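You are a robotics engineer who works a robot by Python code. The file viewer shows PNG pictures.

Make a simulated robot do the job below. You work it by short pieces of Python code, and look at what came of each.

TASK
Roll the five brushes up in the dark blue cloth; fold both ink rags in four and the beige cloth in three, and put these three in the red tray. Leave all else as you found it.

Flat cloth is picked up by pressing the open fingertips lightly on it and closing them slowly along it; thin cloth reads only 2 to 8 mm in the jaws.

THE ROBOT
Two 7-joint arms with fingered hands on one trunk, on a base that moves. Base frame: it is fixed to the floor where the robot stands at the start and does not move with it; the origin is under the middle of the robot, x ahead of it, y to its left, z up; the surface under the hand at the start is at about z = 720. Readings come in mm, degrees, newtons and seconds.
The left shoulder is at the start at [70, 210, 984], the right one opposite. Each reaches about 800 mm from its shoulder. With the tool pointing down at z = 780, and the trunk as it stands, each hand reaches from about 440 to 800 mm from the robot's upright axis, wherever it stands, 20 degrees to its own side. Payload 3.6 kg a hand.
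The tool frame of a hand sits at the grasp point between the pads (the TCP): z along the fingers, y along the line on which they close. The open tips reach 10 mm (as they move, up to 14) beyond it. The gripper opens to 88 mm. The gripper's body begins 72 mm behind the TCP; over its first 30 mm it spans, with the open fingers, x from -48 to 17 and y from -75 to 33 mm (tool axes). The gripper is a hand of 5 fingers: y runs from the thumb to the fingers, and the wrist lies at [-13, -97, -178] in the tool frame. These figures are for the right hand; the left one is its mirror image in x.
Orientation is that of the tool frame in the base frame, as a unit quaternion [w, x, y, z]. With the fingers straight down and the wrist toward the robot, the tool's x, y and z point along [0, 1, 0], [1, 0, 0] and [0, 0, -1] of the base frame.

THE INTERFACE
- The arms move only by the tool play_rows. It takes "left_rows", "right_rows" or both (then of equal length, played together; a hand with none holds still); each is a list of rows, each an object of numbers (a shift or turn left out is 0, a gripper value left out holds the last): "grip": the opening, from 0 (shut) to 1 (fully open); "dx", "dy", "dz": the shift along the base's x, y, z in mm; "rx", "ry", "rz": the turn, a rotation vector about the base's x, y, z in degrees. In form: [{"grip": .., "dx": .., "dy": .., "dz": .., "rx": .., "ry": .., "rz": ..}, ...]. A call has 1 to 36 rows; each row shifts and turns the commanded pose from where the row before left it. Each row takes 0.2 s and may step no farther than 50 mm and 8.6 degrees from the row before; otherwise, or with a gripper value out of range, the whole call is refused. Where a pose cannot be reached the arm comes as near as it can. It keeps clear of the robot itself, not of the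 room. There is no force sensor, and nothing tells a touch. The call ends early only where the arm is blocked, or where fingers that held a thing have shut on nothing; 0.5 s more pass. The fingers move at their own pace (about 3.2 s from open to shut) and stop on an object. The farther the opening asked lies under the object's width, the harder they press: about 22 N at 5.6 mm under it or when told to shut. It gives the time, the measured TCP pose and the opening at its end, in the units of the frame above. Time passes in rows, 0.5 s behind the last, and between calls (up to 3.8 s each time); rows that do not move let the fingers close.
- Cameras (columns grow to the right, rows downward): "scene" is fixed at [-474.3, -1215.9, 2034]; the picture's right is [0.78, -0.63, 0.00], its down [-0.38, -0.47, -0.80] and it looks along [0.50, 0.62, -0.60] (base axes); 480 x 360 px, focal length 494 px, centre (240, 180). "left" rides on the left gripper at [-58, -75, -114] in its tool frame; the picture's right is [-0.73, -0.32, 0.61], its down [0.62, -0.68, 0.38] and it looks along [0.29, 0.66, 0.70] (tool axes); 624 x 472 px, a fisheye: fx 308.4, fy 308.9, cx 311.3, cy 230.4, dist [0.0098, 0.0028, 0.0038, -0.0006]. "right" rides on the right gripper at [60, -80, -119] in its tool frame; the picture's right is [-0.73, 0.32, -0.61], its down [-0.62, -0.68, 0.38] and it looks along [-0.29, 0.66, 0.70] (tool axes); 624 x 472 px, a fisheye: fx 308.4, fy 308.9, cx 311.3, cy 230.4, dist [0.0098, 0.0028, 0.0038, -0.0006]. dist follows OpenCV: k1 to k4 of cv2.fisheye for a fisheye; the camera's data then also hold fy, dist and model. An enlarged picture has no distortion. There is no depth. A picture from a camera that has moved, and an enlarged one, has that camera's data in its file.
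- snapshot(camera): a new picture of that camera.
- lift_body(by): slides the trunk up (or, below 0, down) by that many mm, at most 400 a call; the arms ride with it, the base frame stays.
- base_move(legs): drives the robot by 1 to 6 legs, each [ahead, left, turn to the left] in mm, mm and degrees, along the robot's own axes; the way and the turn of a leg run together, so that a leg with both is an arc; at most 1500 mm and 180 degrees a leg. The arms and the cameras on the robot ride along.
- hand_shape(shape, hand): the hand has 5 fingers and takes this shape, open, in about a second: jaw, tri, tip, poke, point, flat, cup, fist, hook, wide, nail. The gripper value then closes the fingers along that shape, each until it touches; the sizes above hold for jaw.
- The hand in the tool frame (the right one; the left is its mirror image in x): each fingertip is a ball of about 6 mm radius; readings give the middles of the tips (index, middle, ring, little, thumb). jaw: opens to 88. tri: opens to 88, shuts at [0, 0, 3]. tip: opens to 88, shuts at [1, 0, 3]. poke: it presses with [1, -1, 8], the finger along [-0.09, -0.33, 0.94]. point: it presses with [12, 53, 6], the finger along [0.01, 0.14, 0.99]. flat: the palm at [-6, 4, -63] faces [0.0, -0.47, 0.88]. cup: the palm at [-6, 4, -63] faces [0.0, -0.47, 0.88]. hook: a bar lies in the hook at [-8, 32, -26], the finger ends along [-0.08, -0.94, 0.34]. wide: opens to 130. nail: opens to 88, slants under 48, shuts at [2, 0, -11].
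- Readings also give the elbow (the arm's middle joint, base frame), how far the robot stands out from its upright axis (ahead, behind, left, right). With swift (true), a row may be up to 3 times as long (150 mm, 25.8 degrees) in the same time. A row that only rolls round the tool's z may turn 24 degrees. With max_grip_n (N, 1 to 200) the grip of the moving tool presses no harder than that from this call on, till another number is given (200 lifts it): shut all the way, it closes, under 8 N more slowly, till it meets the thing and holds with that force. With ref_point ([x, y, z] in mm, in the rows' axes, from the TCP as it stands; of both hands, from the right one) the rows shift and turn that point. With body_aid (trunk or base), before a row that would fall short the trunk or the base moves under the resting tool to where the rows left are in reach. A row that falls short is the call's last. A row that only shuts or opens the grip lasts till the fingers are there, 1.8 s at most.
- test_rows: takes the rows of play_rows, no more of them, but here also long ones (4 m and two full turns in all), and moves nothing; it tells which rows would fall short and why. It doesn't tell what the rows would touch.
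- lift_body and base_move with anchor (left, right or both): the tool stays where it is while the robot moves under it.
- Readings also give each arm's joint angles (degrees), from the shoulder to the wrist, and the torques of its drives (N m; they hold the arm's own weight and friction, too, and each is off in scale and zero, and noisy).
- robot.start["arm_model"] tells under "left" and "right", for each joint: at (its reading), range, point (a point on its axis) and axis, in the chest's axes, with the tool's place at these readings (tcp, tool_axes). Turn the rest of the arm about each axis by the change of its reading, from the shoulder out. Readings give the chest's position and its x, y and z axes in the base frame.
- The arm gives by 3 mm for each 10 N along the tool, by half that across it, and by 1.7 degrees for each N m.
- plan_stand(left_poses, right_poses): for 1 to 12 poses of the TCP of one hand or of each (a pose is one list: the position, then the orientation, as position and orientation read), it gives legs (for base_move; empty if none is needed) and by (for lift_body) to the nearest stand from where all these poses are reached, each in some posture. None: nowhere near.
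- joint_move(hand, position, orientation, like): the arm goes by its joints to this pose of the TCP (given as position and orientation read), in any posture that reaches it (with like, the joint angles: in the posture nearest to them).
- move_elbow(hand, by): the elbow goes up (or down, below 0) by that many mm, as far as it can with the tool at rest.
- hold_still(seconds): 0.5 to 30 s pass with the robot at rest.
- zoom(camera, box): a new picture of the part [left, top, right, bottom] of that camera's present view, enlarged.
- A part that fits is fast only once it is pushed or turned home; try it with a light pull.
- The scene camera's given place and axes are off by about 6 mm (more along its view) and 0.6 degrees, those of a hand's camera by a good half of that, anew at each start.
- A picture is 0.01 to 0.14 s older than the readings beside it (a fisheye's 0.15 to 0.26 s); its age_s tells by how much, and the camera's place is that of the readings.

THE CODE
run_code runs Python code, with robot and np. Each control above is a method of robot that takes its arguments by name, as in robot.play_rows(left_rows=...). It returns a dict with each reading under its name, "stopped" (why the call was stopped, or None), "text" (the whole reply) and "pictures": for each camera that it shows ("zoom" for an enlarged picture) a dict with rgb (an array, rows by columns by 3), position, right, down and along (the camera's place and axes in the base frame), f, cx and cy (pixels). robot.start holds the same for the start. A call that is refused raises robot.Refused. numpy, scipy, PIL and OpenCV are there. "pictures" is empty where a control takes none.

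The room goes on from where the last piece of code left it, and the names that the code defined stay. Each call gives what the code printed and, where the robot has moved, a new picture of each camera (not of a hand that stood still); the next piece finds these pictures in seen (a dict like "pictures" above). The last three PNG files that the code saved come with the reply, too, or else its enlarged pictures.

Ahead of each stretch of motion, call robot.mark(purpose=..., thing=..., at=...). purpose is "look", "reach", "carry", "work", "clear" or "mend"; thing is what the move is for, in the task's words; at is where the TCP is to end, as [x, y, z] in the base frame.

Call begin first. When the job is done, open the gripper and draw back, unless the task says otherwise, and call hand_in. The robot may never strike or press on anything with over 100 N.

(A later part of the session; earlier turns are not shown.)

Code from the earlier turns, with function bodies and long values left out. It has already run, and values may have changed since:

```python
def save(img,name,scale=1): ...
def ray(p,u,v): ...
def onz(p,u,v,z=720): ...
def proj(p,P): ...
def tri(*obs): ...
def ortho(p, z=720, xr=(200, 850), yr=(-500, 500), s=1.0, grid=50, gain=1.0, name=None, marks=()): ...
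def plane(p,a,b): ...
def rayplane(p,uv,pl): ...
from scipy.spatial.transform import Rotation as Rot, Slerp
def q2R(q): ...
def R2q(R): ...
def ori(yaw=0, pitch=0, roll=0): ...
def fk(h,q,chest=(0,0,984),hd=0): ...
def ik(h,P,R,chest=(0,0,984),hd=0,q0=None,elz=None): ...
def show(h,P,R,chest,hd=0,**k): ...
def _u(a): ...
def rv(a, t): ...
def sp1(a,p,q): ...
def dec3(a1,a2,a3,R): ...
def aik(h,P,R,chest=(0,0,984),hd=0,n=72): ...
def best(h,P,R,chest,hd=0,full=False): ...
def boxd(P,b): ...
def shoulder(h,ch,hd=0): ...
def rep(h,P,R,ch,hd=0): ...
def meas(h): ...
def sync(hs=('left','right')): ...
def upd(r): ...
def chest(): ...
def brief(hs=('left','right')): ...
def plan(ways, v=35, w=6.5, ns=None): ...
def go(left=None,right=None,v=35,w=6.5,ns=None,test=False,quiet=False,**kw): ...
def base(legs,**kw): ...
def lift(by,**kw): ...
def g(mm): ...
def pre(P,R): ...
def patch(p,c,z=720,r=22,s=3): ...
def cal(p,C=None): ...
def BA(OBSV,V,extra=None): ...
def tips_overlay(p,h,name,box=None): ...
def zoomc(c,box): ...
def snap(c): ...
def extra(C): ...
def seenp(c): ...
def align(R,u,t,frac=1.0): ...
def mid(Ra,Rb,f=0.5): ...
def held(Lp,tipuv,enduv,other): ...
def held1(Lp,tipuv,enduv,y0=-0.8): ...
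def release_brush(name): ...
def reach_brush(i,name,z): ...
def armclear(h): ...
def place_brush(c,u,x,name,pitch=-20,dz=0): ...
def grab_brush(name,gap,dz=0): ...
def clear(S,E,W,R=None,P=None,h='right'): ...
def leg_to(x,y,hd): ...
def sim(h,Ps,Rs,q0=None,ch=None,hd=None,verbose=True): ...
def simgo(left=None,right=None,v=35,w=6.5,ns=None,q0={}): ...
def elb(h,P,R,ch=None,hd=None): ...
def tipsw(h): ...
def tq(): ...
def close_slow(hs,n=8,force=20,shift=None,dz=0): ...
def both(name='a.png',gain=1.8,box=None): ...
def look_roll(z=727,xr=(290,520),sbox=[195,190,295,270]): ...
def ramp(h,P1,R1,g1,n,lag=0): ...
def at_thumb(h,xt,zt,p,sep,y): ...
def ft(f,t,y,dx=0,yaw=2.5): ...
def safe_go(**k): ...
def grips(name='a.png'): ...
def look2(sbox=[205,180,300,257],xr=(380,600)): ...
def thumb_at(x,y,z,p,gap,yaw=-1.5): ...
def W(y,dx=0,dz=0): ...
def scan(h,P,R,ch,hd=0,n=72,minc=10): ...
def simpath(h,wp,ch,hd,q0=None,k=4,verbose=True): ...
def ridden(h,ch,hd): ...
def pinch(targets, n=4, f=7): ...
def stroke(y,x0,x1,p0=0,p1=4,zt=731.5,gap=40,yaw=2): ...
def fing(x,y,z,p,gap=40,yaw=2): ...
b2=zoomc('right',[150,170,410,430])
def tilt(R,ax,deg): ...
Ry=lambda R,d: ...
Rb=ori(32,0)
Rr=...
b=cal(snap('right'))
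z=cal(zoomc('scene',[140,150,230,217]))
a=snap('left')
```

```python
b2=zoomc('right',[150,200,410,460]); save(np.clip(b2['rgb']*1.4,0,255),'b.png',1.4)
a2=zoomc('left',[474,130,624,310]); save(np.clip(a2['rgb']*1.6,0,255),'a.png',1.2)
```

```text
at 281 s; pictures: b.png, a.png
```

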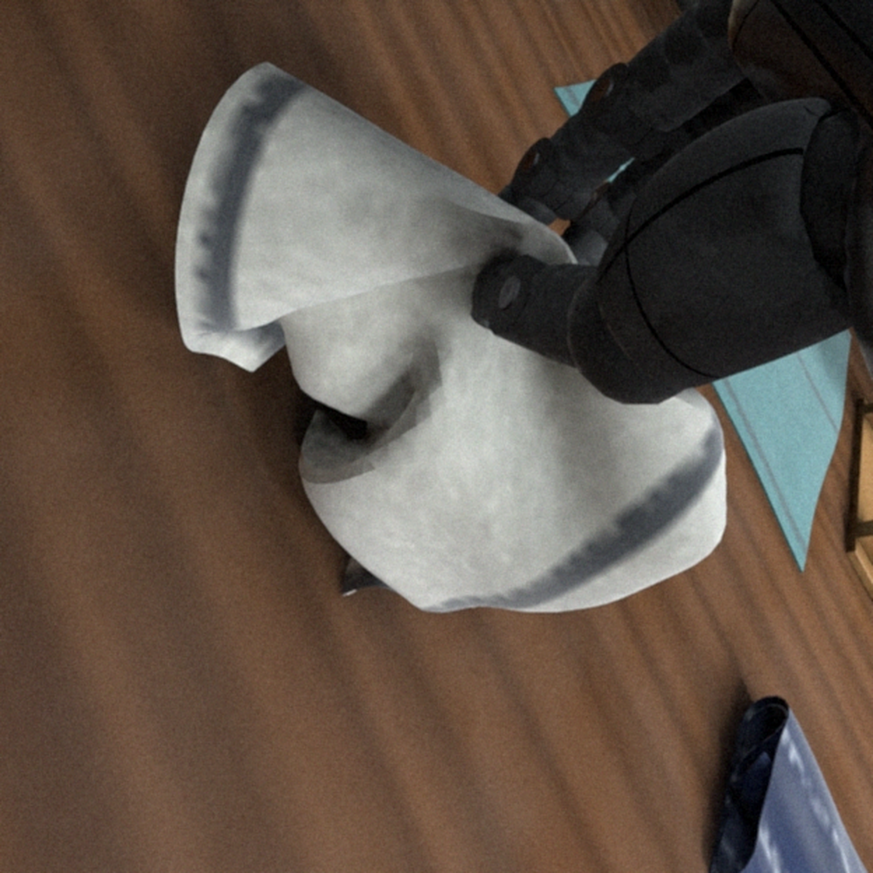

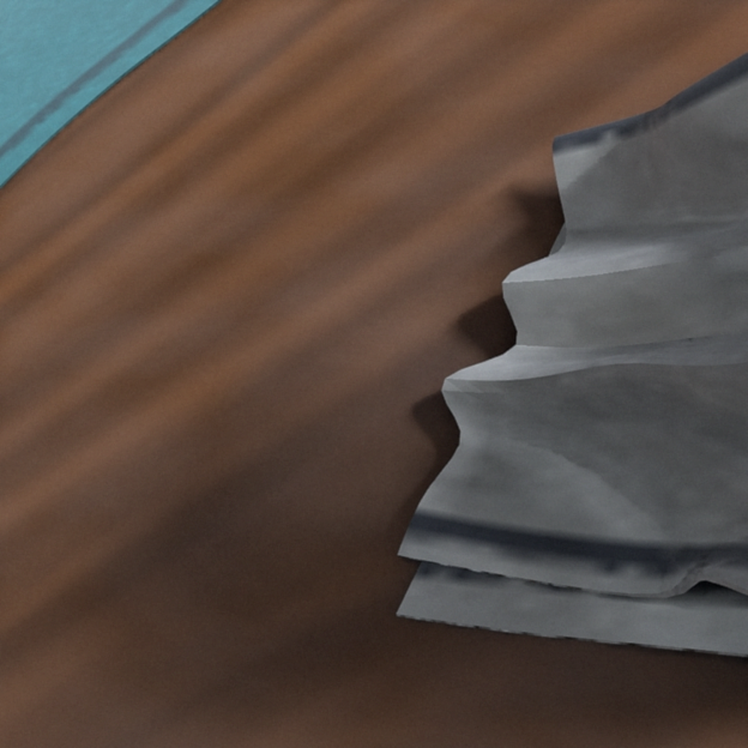

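```python
Rr=[([340,180,865],Ry(Rb,5),None),([250,125,865],Rb,None),([205,105,835],Rb,None),([212,105,775],Ry(Rb,-8),None),([300,105,752],Ry(Rb,-20),None),([410,105,742],Ry(Rb,-28),None)]
simgo(right=Rr,ns=[3,4,3,3,5,5]); go(right=Rr,ns=[3,4,3,3,5,5],test=True)
for k in range(1,7): simgo(right=Rr[:k],ns=[3,4,3,3,5,5][:k])
```

```text
right worst (125, 'shelf', 23, array([ 225., -165.,  978.])) | min margin 2 max jump 8 | end (125, 'shelf') [ 225. -165.  978.] [ 14.   8. -45.  82.  25. -70.  18.]
n 23 max step 31 ['every row is in reach']
right worst (150, 'table', 0, array([ 177., -146.,  967.])) | min margin 2 max jump 7 | end (203, 'table') [ 163. -152.  965.] [  4.   6. -66. 113. -22. -79.  38.]
right worst (150, 'table', 0, array([ 177., -146.,  967.])) | min margin 2 max jump 8 | end (238, 'rack') [  53. -195.  975.] [-18.  11. -62. 128. -30. -77.  31.]
right worst (150, 'table', 0, array([ 177., -146.,  967.])) | min margin 2 max jump 8 | end (209, 'rack') [  22. -229.  992.] [-25.  17. -64. 126. -37. -69.  37.]
right worst (150, 'table', 0, array([ 177., -146.,  967.])) | min margin 2 max jump 8 | end (213, 'table') [  48. -226.  983.] [-20.  17. -60. 116. -24. -65.  39.]
right worst (150, 'table', 0, array([ 177., -146.,  967.])) | min margin 2 max jump 8 | end (162, 'table') [ 131. -202.  967.] [ -4.  14. -51. 104.   5. -69.  29.]
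right worst (125, 'shelf', 23, array([ 225., -165.,  978.])) | min margin 2 max jump 8 | end (125, 'shelf') [ 225. -165.  978.] [ 14.   8. -45.  82.  25. -70.  18.]
at 281 s; pictures: scene
```

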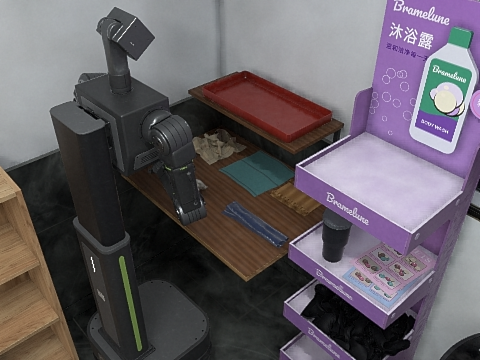

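```python
robot.mark(purpose='mend',thing='white ink rag',at=[410,105,742])
safe_go(right=[([345,180,858],Ry(Rb,8),None),([250,125,860],Ry(Rb,4),None),([208,105,830],Rb,None)],ns=[3,4,3],max_grip_n=9)
b=cal(snap('right')); z=cal(zoomc('scene',[120,160,220,235])); save(np.clip(z['rgb']*1.5,0,255),'c.png',2)
b2=zoomc('right',[130,170,430,470]); save(np.clip(b2['rgb']*1.4,0,255),'b.png',1.4)
```

```text
t 284.5 stopped None base [40.7, 50.9, 5.2] chest z 1270.1
right [208.  104.3 829.8] off [ 0.  -0.7 -0.2] ang 0.2 gap 0.0 elb [10.0, -224.0, 996.0] q [-27.  16. -61. 126. -36. -66.  34.]
at 284 s; pictures: scene, right, c.png, b.png
```

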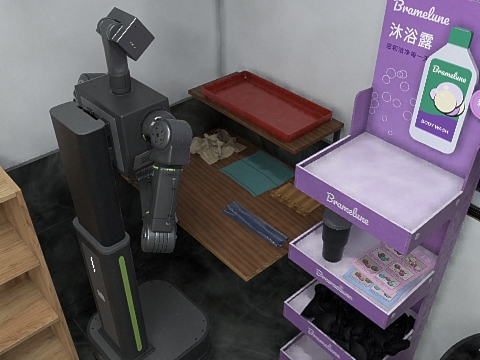

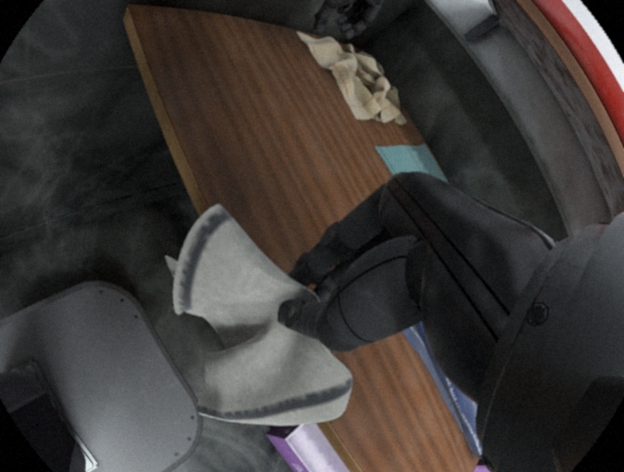

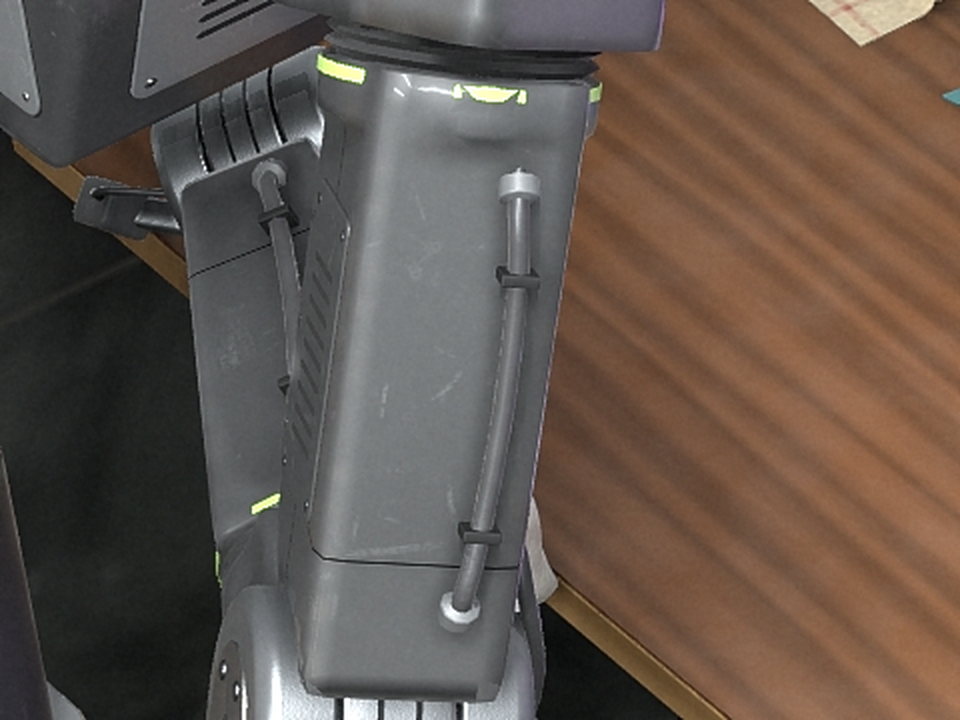

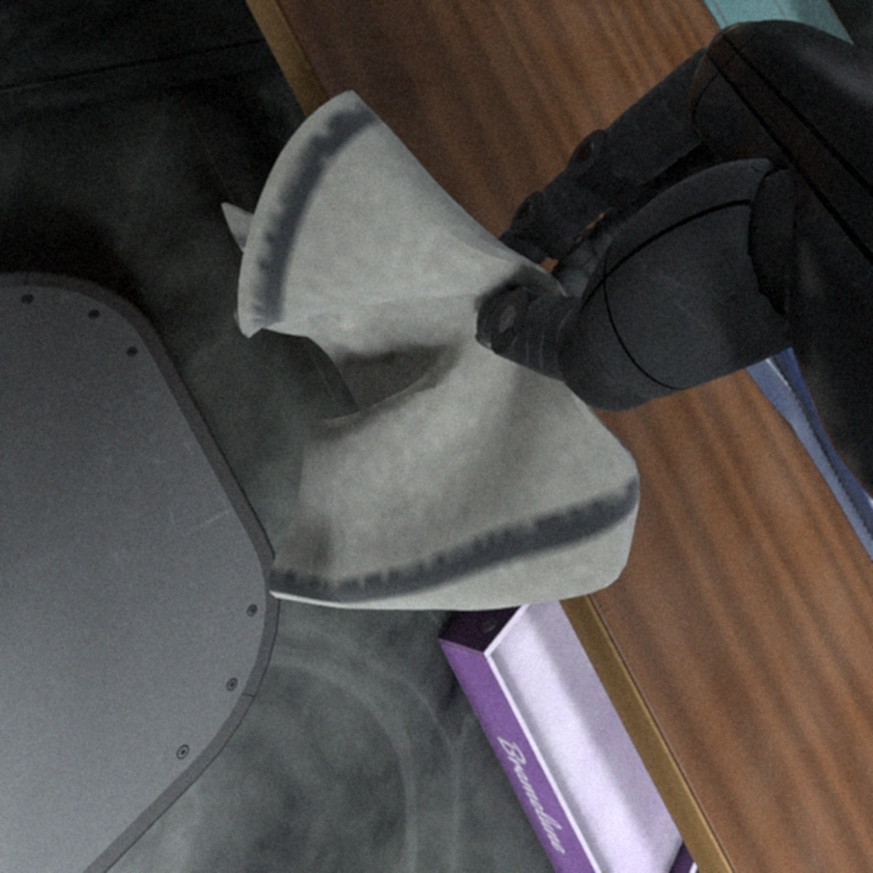

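```python
Rr=[([210,105,770],Ry(Rb,-8),None),([300,105,750],Ry(Rb,-22),None),([405,105,743],Ry(Rb,-32),None)]
safe_go(right=Rr,ns=[3,5,5],max_grip_n=9)
print(tipsw('right').round(0).tolist())
b=cal(snap('right')); z=cal(zoomc('scene',[150,170,230,230])); save(np.clip(z['rgb']*1.5,0,255),'c.png',2)
save(np.clip(b['rgb']*1.4,0,255),'b.png',1.6)
```

```text
t 287.6 stopped None base [40.7, 50.9, 5.2] chest z 1270.8
right [405.1 104.8 743.2] off [ 0.1 -0.2  0.2] ang 0.2 gap 0.0 elb [256.0, -183.0, 992.0] q [ 21.  12. -54.  81.  35. -69.  24.]
[[402.0, 111.0, 742.0], [408.0, 95.0, 737.0], [415.0, 84.0, 738.0], [442.0, 86.0, 732.0], [395.0, 98.0, 747.0]]
at 288 s; pictures: scene, right, c.png, b.png
```

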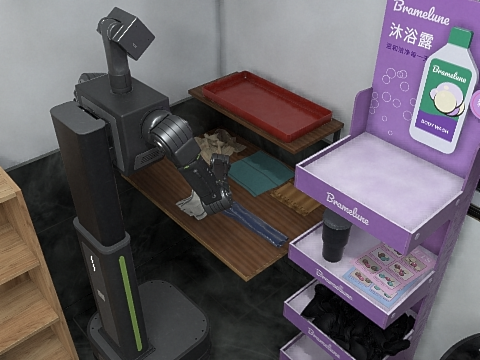

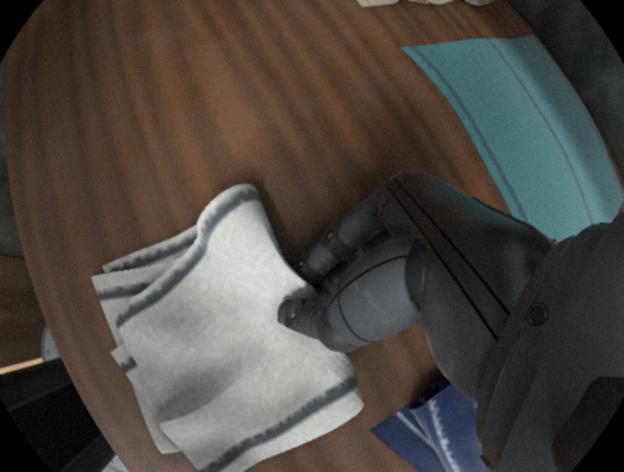

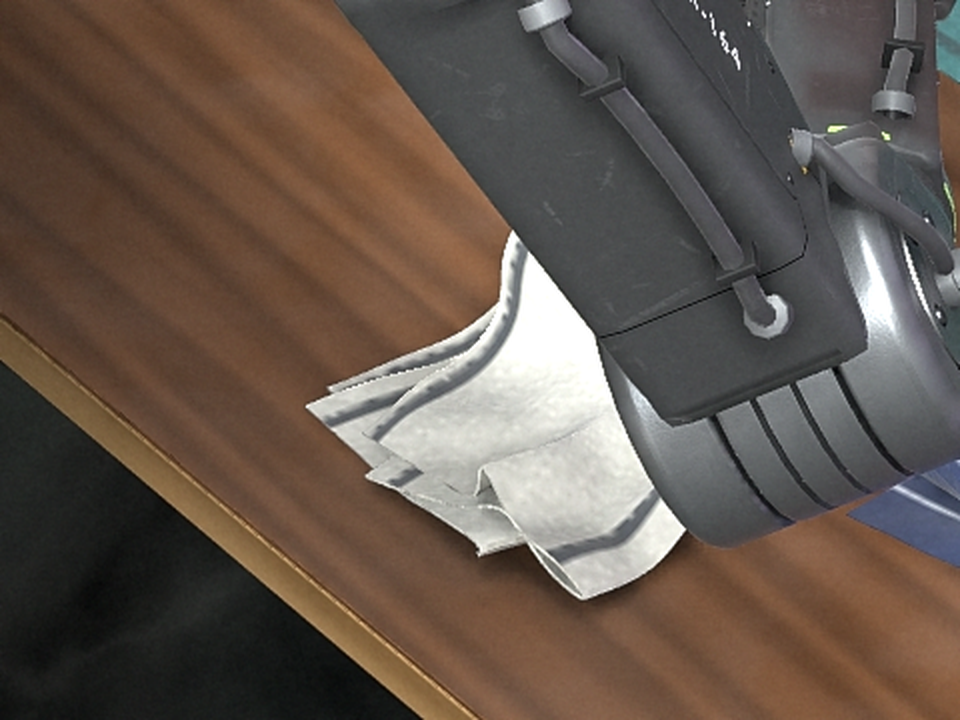

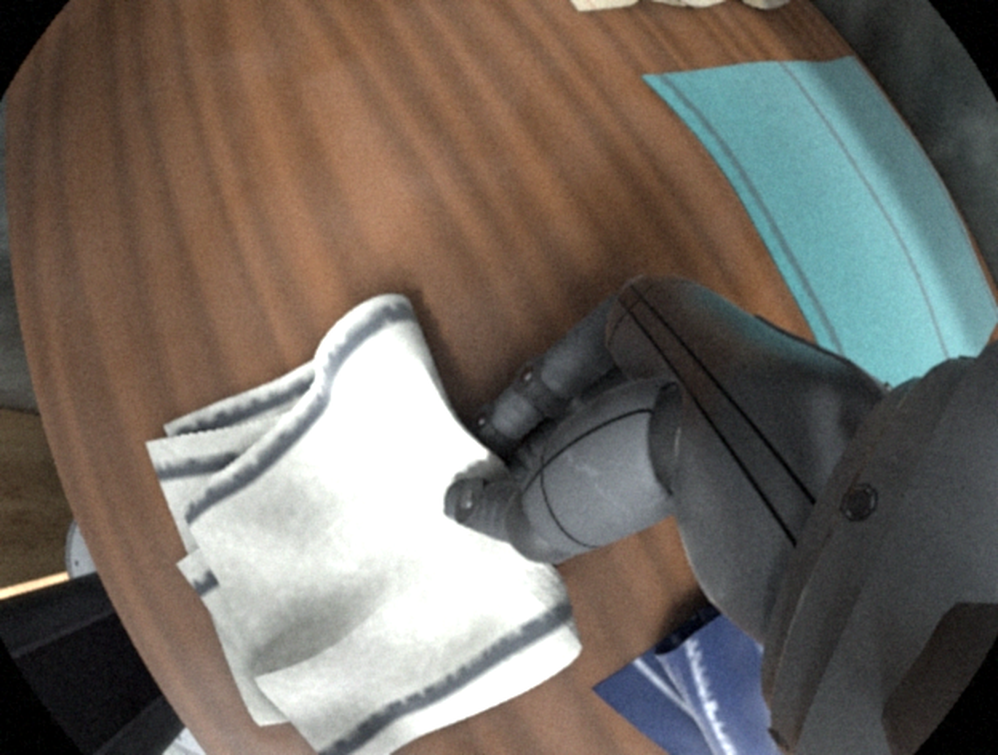

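```python
robot.mark(purpose='clear',thing='white ink rag',at=[450,80,810])
Rc=Ry(Rb,-32)
safe_go(right=[([407,105,749],Rc,g(28)),([420,100,775],Ry(Rb,-18),g(36)),([450,70,815],ori(5,5),g(44))],ns=[5,2,4],max_grip_n=200)
b=cal(snap('right')); z=cal(zoomc('scene',[150,170,230,230])); save(np.clip(z['rgb']*1.5,0,255),'c.png',2)
save(np.hstack([ortho(p,z=726,xr=(260,450),yr=(10,200),s=3.5,gain=1.3,grid=20) for p in (b,z)]),'a.png')
```

```text
Traceback (most recent call last):
  File "code134", line 4, in <module>
    safe_go(right=[([407,105,749],Rc,g(28)),([420,100,775],Ry(Rb,-18),g(36)),([450,70,815],ori(5,5),g(44))],ns=[5,2,4],max_grip_n=200)
    ~~~~~~~^^^^^^^^^^^^^^^^^^^^^^^^^^^^^^^^^^^^^^^^^^^^^^^^^^^^^^^^^^^^^^^^^^^^^^^^^^^^^^^^^^^^^^^^^^^^^^^^^^^^^^^^^^^^^^^^^^^^^^^^^^^
  File "code72", line 3, in safe_go
    try: return go(**k)
                ~~^^^^^
  File "code17", line 46, in go
    r=robot.play_rows(**{h+'_rows':rr[i:i+36] for h,rr in rows.items()},**kw); upd(r)
Refused: row 8 steps farther than a row can; nothing moved
at 288 s; pictures: scene
```

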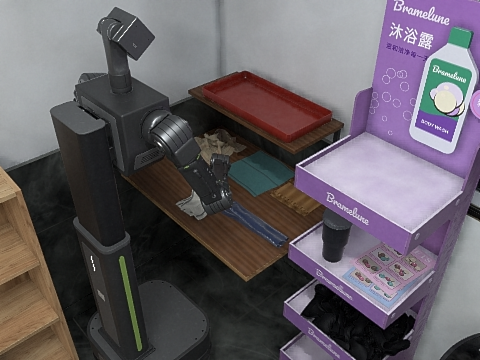

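```python
safe_go(right=[([407,105,749],Rc,g(28)),([420,100,775],Ry(Rb,-18),g(36)),([450,70,815],ori(5,5),g(44))],ns=[5,2,5],max_grip_n=200)
b=cal(snap('right')); z=cal(zoomc('scene',[150,170,230,230])); save(np.clip(z['rgb']*1.5,0,255),'c.png',2)
save(np.hstack([ortho(p,z=726,xr=(260,450),yr=(10,200),s=3.5,gain=1.3,grid=20) for p in (b,z)]),'a.png')
```

```text
t 291.6 stopped None base [40.7, 50.9, 5.2] chest z 1270.5
right [450.6  69.3 814.7] off [ 0.6 -0.7 -0.3] ang 0.1 gap 42.1 elb [192.0, -208.0, 974.0] q [  8.  16. -54. 106. -20. -74.  60.]
at 292 s; pictures: scene, right, c.png, a.png
```

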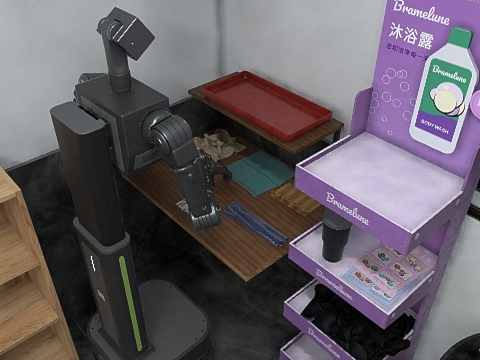

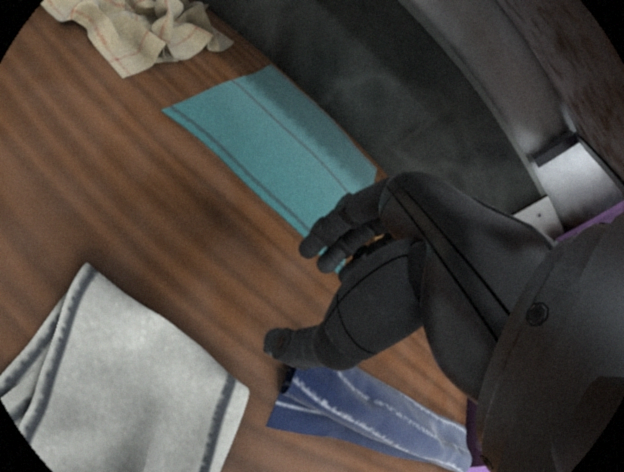

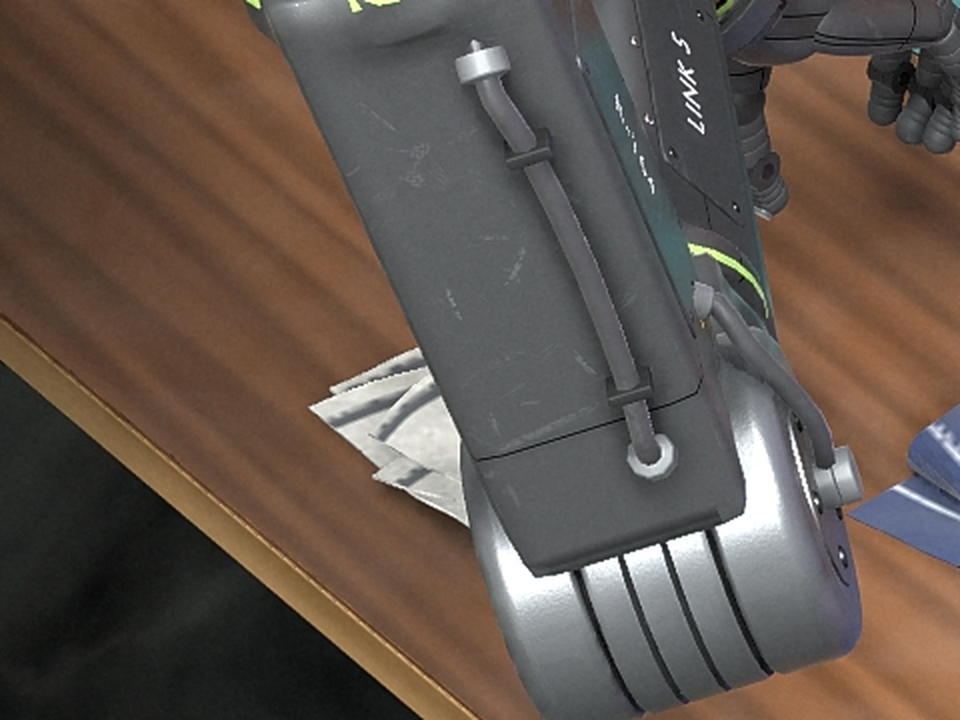

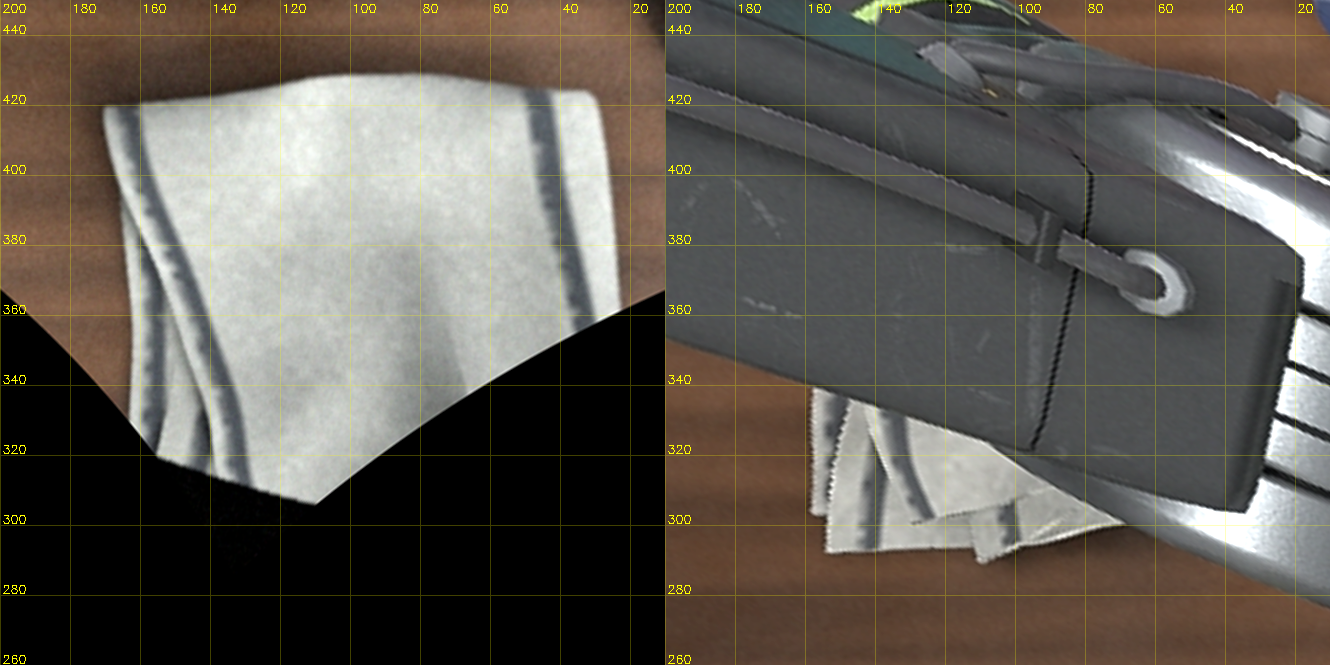

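```python
a=cal(snap('left')); b=cal(snap('right')); z=cal(zoomc('scene',[215,140,305,207]))
save(np.hstack([ortho(p,z=721,xr=(540,860),yr=(-40,280),s=1.6,gain=1.6,grid=50) for p in (a,b,z)]),'a.png')
for cz in (1160,1120,1080,1040):
    ch=(40.7,50.9,cz); print('--',cz)
    for h,y in (('left',205),('right',35)):
        wp=[ridden(h,ch,5.2),([560,y,790],ori(1,8)),([703,y,760],ori(1,0)),([703,y,725],ori(1,0)),([660,y+10,800],ori(1,22)),([580,y+40,860],ori(1,30)),([560,y+50,835],ori(1,35)),([450,y+50,745],ori(1,45))]
        wp[0]=(wp[0][0]+[0,0,1270-cz],wp[0][1])
        simpath(h,wp,ch,5.2)
```

```text
-- 1160
left worst (-3, 'lwall', 0, array([ 39., 443., 914.])) | min margin 10 max jump 16 | end (32, 'table') [-27. 259. 876.] [-28.   1.  -4. 109. -13.   1.  12.]
right worst (32, 'table', 30, array([  56., -137.,  861.])) | min margin 0 max jump 13 | end (32, 'table') [  56. -137.  861.] [-18.  -1. -40.  97. -96. -43.  90.]
-- 1120
left worst (-17, 'lwall', 0, array([ 51., 457., 882.])) | min margin 3 max jump 13 | end (32, 'table') [-34. 281. 839.] [-29.   5.  -7. 118. -33.  -8.  35.]
right worst (-4, 'shelf', 9, array([ 437., -155., 1100.])) | min margin 0 max jump 88 | end (32, 'table') [ 162. -208.  819.] [  3.  16. -66. 106. -72. -72.  85.]
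-- 1080
left worst (-36, 'lwall', 32, array([102., 476., 854.])) | min margin 0 max jump 13 | end (-32, 'lwall') [ 56. 472. 853.] [-10.  46. -42. 126. -59. -49.  90.]
right worst (0, 'shelf', 9, array([ 437., -166., 1087.])) | min margin 0 max jump 99 | end (32, 'table') [ 154. -204.  777.] [  1.  15. -63. 113. -70. -71.  76.]
-- 1040
left worst (-65, 'lwall', 1, array([109., 505., 846.])) | min margin 0 max jump 12 | end (-65, 'lwall') [117. 515. 861.] [ 11.  58. -64. 134. -51. -65.  94.]
right worst (-21, 'table', 26, array([ 243., -159.,  754.])) | min margin 0 max jump 106 | end (27, 'table') [ 145. -194.  735.] [ -1.  13. -60. 120. -68. -71.  67.]
at 292 s; pictures: a.png
```

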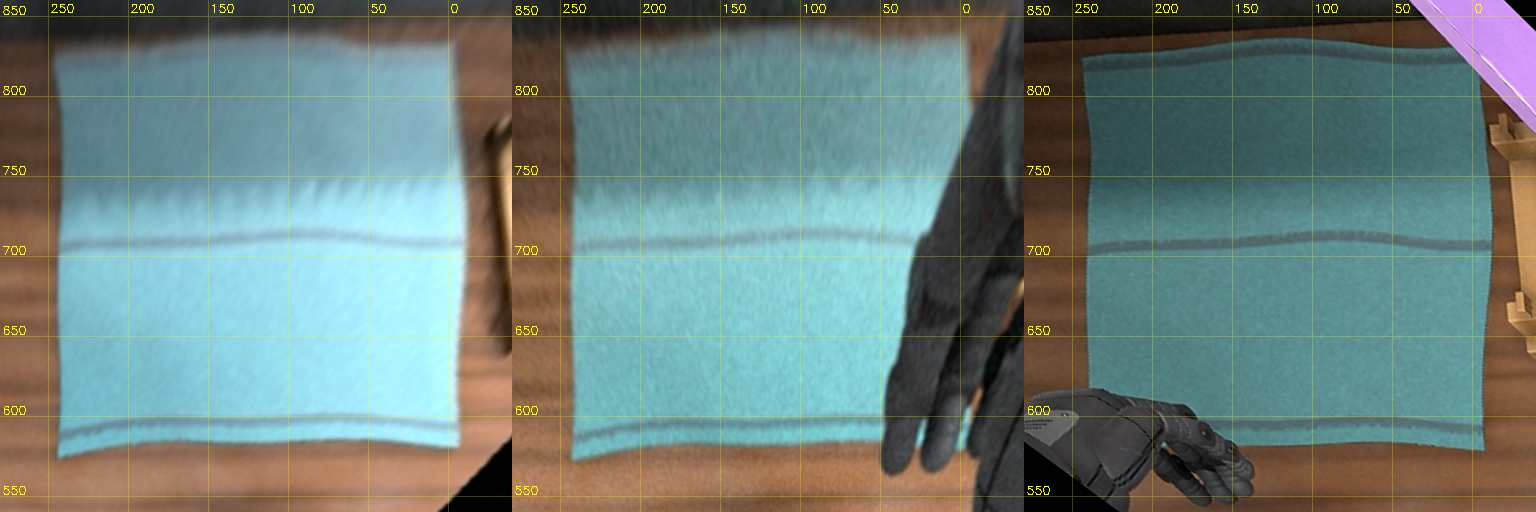

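```python
for bx,by,hd,cz in ((145,60,3,1270),(165,50,5,1270),(185,50,5,1270),(165,70,0,1270)):
    ch=(bx,by,cz); print('--',ch,hd)
    for h,y in (('left',205),('right',35)):
        wp=[ridden(h,ch,hd),([620,y,790],ori(1,8)),([706,y,760],ori(1,0)),([706,y,725],ori(1,0)),([660,y+10,800],ori(1,22)),([580,y+40,860],ori(1,30)),([560,y+50,835],ori(1,35)),([450,y+50,745],ori(1,45))]
        print(wp[0][0].round(0),end=' ')
        simpath(h,wp,ch,hd)
```

```text
-- (145, 60, 1270) 3
[567. 372. 824.] left worst (19, 'lwall', 0, array([ 147.,  421., 1006.])) | min margin 16 max jump 11 | end (32, 'table') [  49.  233. 1007.] [-36.  -7.   5.  88. -18.  32.  12.]
[555.  63. 814.] right worst (32, 'table', 29, array([ 201., -169.,  964.])) | min margin 7 max jump 11 | end (32, 'table') [ 201. -169.  964.] [ -7.   9. -72.  73. -93. -74. 117.]
-- (165, 50, 1270) 5
[576. 376. 824.] left worst (29, 'lwall', 0, array([ 154.,  411., 1006.])) | min margin 21 max jump 11 | end (32, 'table') [  52.  242. 1011.] [-38.  -2.   1.  88. -11.  32.   8.]
[575.  67. 814.] right worst (32, 'table', 29, array([ 217., -171.,  965.])) | min margin 4 max jump 9 | end (32, 'table') [ 217. -171.  965.] [ -9.   8. -72.  72. -95. -77. 117.]
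-- (185, 50, 1270) 5
[596. 376. 824.] left worst (29, 'lwall', 0, array([ 174.,  411., 1006.])) | min margin 10 max jump 32 | end (32, 'table') [  75.  188. 1020.] [-39. -13.  14.  89. -38.  39.  26.]
[595.  67. 814.] right worst (32, 'table', 29, array([ 223., -171.,  967.])) | min margin 3 max jump 9 | end (32, 'table') [ 223. -171.  967.] [-11.   8. -72.  72. -97. -78. 118.]
-- (165, 70, 1270) 0
[603. 359. 824.] left worst (9, 'lwall', 0, array([ 186.,  431., 1006.])) | min margin 12 max jump 10 | end (32, 'table') [  64.  227. 1020.] [-40. -11.   9.  89. -22.  36.  13.]
[575.  51. 814.] right worst (32, 'table', 29, array([ 202., -168.,  965.])) | min margin 7 max jump 10 | end (32, 'table') [ 202. -168.  965.] [ -8.  10. -74.  74. -95. -73. 117.]
at 292 s; pictures: none, as the robot has not moved
```

```python
robot.mark(purpose='reach',thing='teal ink rag',at=[704,203,724])
base([leg_to(150,50,4)])
L=[([630,280,795],ori(1,6),g(44)),([703,203,757],ori(1,0.5),g(44))]; Rr=[([640,45,790],ori(1,4),g(44)),([706,37,757],ori(0,0.5),g(44))]
simgo(left=L,right=Rr,ns=[4,4]); go(left=L,right=Rr,ns=[4,4],test=True)
```

```text
t 293.5 stopped None base [150.7, 53.1, 3.7] chest z 1270.5
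left [568.2 368.1 825. ] off [0. 0. 0.] ang 0.0 gap 39.8 elb [146.0, 410.0, 1006.0] q [-17.  29.  -2. 110.  20. -41.  10.]
right [561.4  59.2 814.8] off [0. 0. 0.] ang 0.0 gap 42.1 elb [298.0, -212.0, 974.0] q [  8.  16. -54. 106. -20. -74.  59.]
left worst (31, 'lwall', 0, array([ 147.,  409., 1004.])) | min margin 23 max jump 9 | end (47, 'shelf') [321. 268. 985.] [ 16.   0. -16.  70.  -5. -49.  16.]
right worst (36, 'shelf', 4, array([ 342., -191.,  985.])) | min margin 7 max jump 7 | end (38, 'shelf') [ 389. -157. 1004.] [ 26.   7. -47.  66.  -6. -55.  54.]
n 8 max step 28 ['every row is in reach']
at 294 s; pictures: scene, right, left
```

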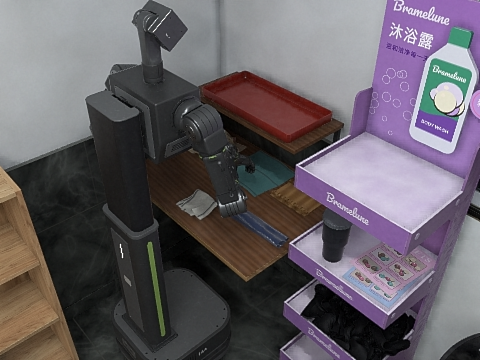

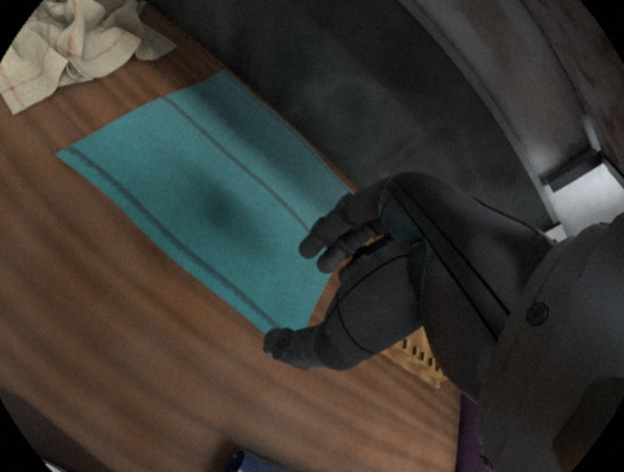

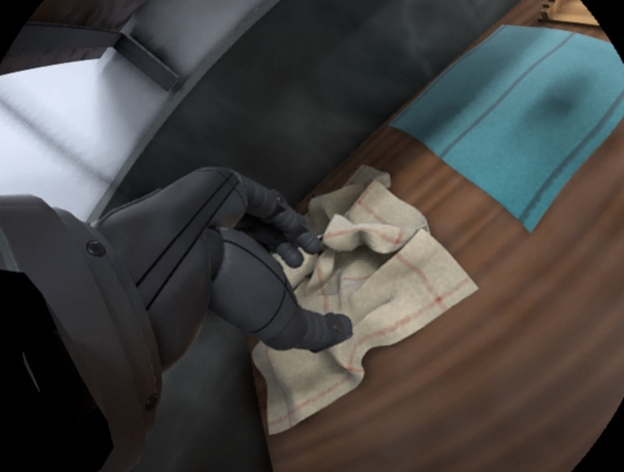

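```python
a=cal(snap('left')); b=cal(snap('right')); TOW1=a
save(np.hstack([ortho(a,z=722,xr=(520,850),yr=(270,560),s=2.6,gain=1.7,grid=50),ortho(b,z=721,xr=(520,850),yr=(-30,270),s=2.6,gain=1.7,grid=50)]),'a.png')
z=zoomc('left',[240,160,500,440]); save(np.clip(z['rgb']*1.7,0,255),'b.png',1.6)
z=cal(zoomc('scene',[170,180,224,222])); save(np.clip(z['rgb']*1.4,0,255),'c.png',2)
```

```text
at 294 s; pictures: a.png, b.png, c.png
```

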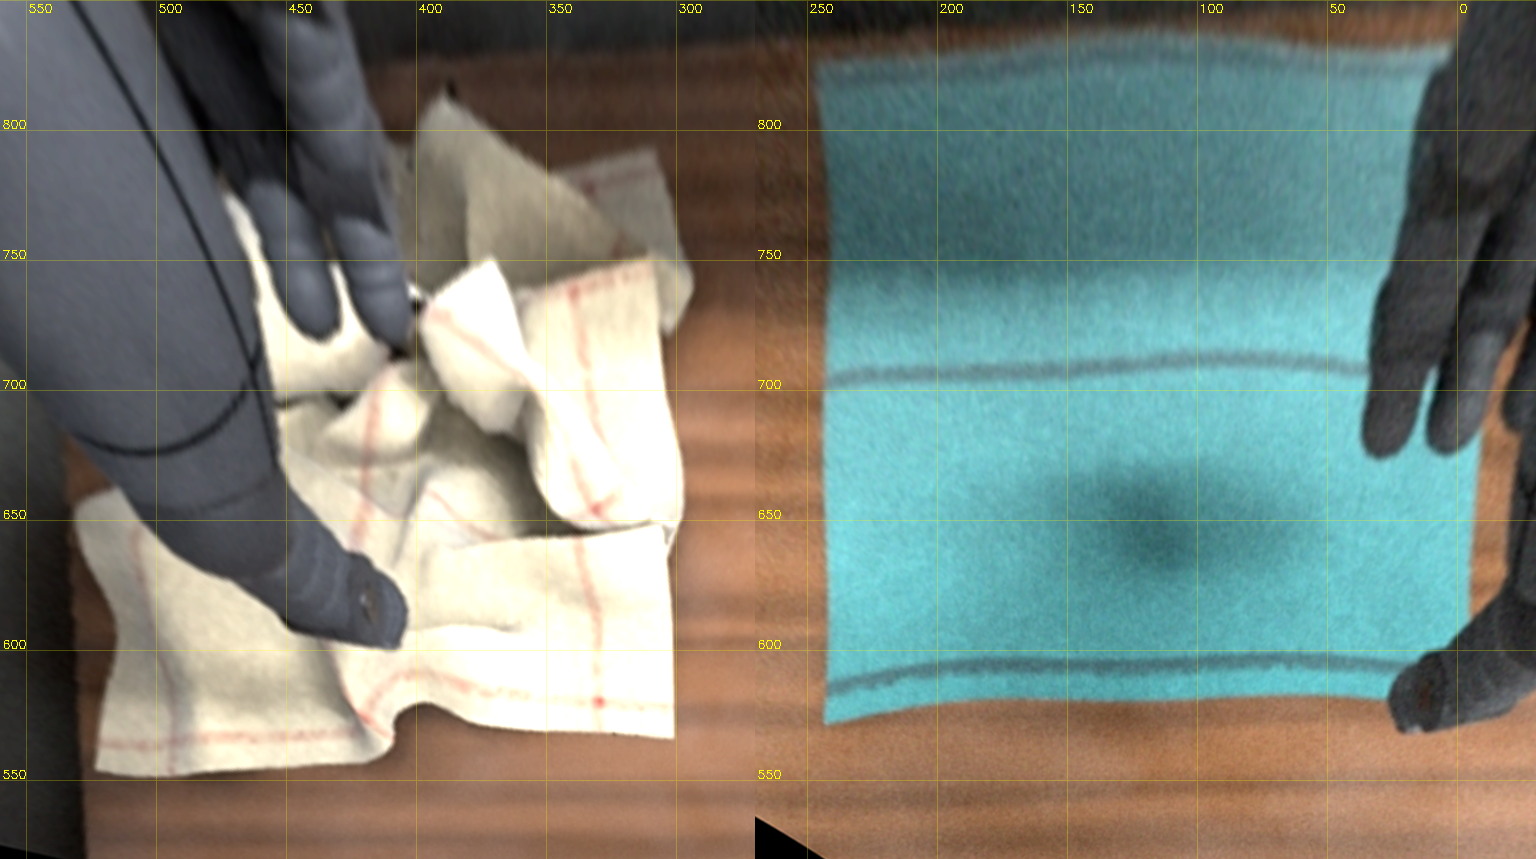

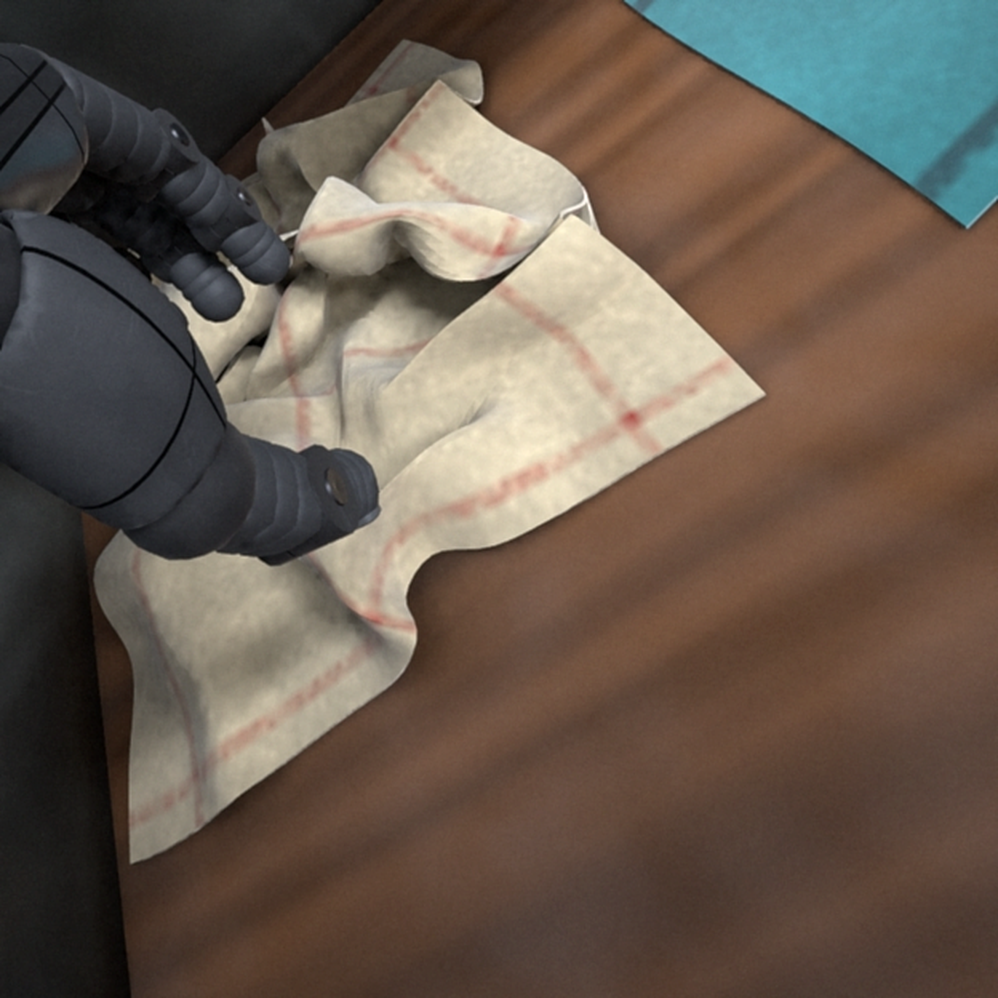

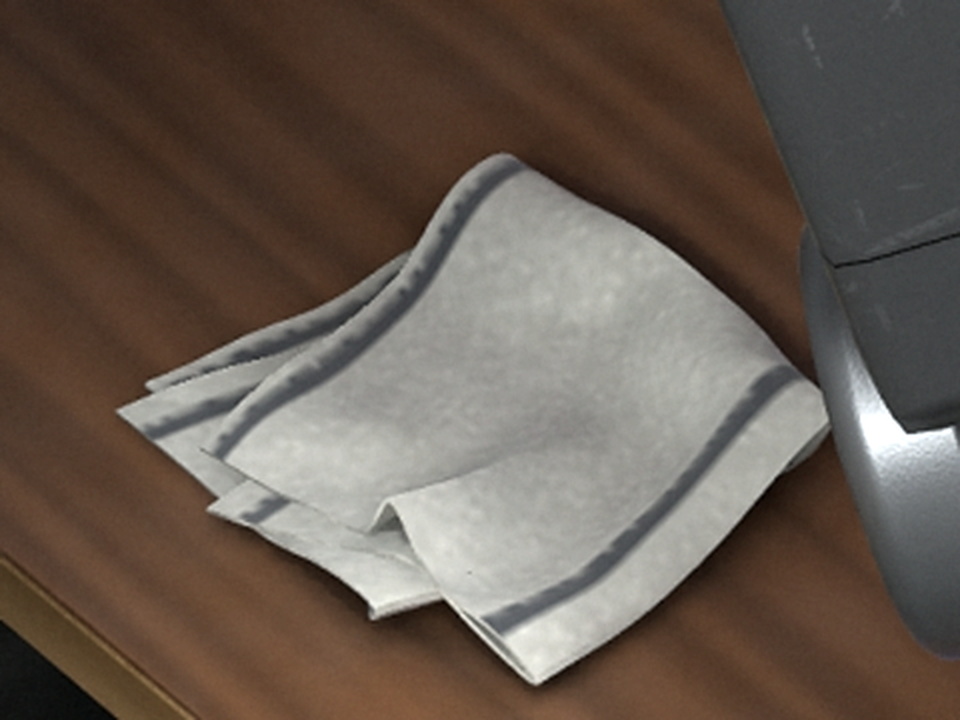

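```python
go(left=L,right=Rr,ns=[4,4],quiet=True)
pinch({'left':([703,203,724],ori(1,0.5)),'right':([706.5,37,724],ori(0,0.5))},n=3,f=7)
a=cal(snap('left')); b=cal(snap('right')); save(np.clip(np.hstack([a['rgb'],b['rgb']])*1.8,0,255),'b.png',1.3)
a2=zoomc('left',[260,220,380,340]); b2=zoomc('right',[240,230,360,350]); c=zoomc('left',[520,30,624,134]); d=zoomc('right',[0,20,110,130])
save(np.clip(np.vstack([np.hstack([a2['rgb'],b2['rgb']]),np.hstack([d['rgb'],c['rgb']])])*2.2,0,255),'a.png',0.8)
```

```text
t 300.2 stopped None base [150.7, 53.1, 3.7] chest z 1270.6
left [704.1 201.8 730. ] off [ 1.1 -1.2  6. ] ang 0.3 gap 8.7 elb [342.0, 306.0, 997.0] q [ 22.   9. -34.  62.  -0. -44.  33.]
right [707.5  37.5 729.5] off [1.  0.5 5.5] ang 0.3 gap 7.1 elb [393.0, -146.0, 1006.0] q [ 27.   4. -47.  58.  -8. -49.  56.]
left [[710.7, 197.3, 727.1], [705.0, 210.8, 727.9], [703.4, 225.1, 729.3], [706.6, 237.9, 740.3], [689.2, 201.3, 728.2]]
right [[714.7, 42.6, 726.7], [706.6, 28.5, 727.5], [706.7, 14.8, 729.7], [709.3, 2.2, 739.3], [693.9, 37.8, 728.0]]
at 302 s; pictures: scene, right, left, b.png, a.png
```

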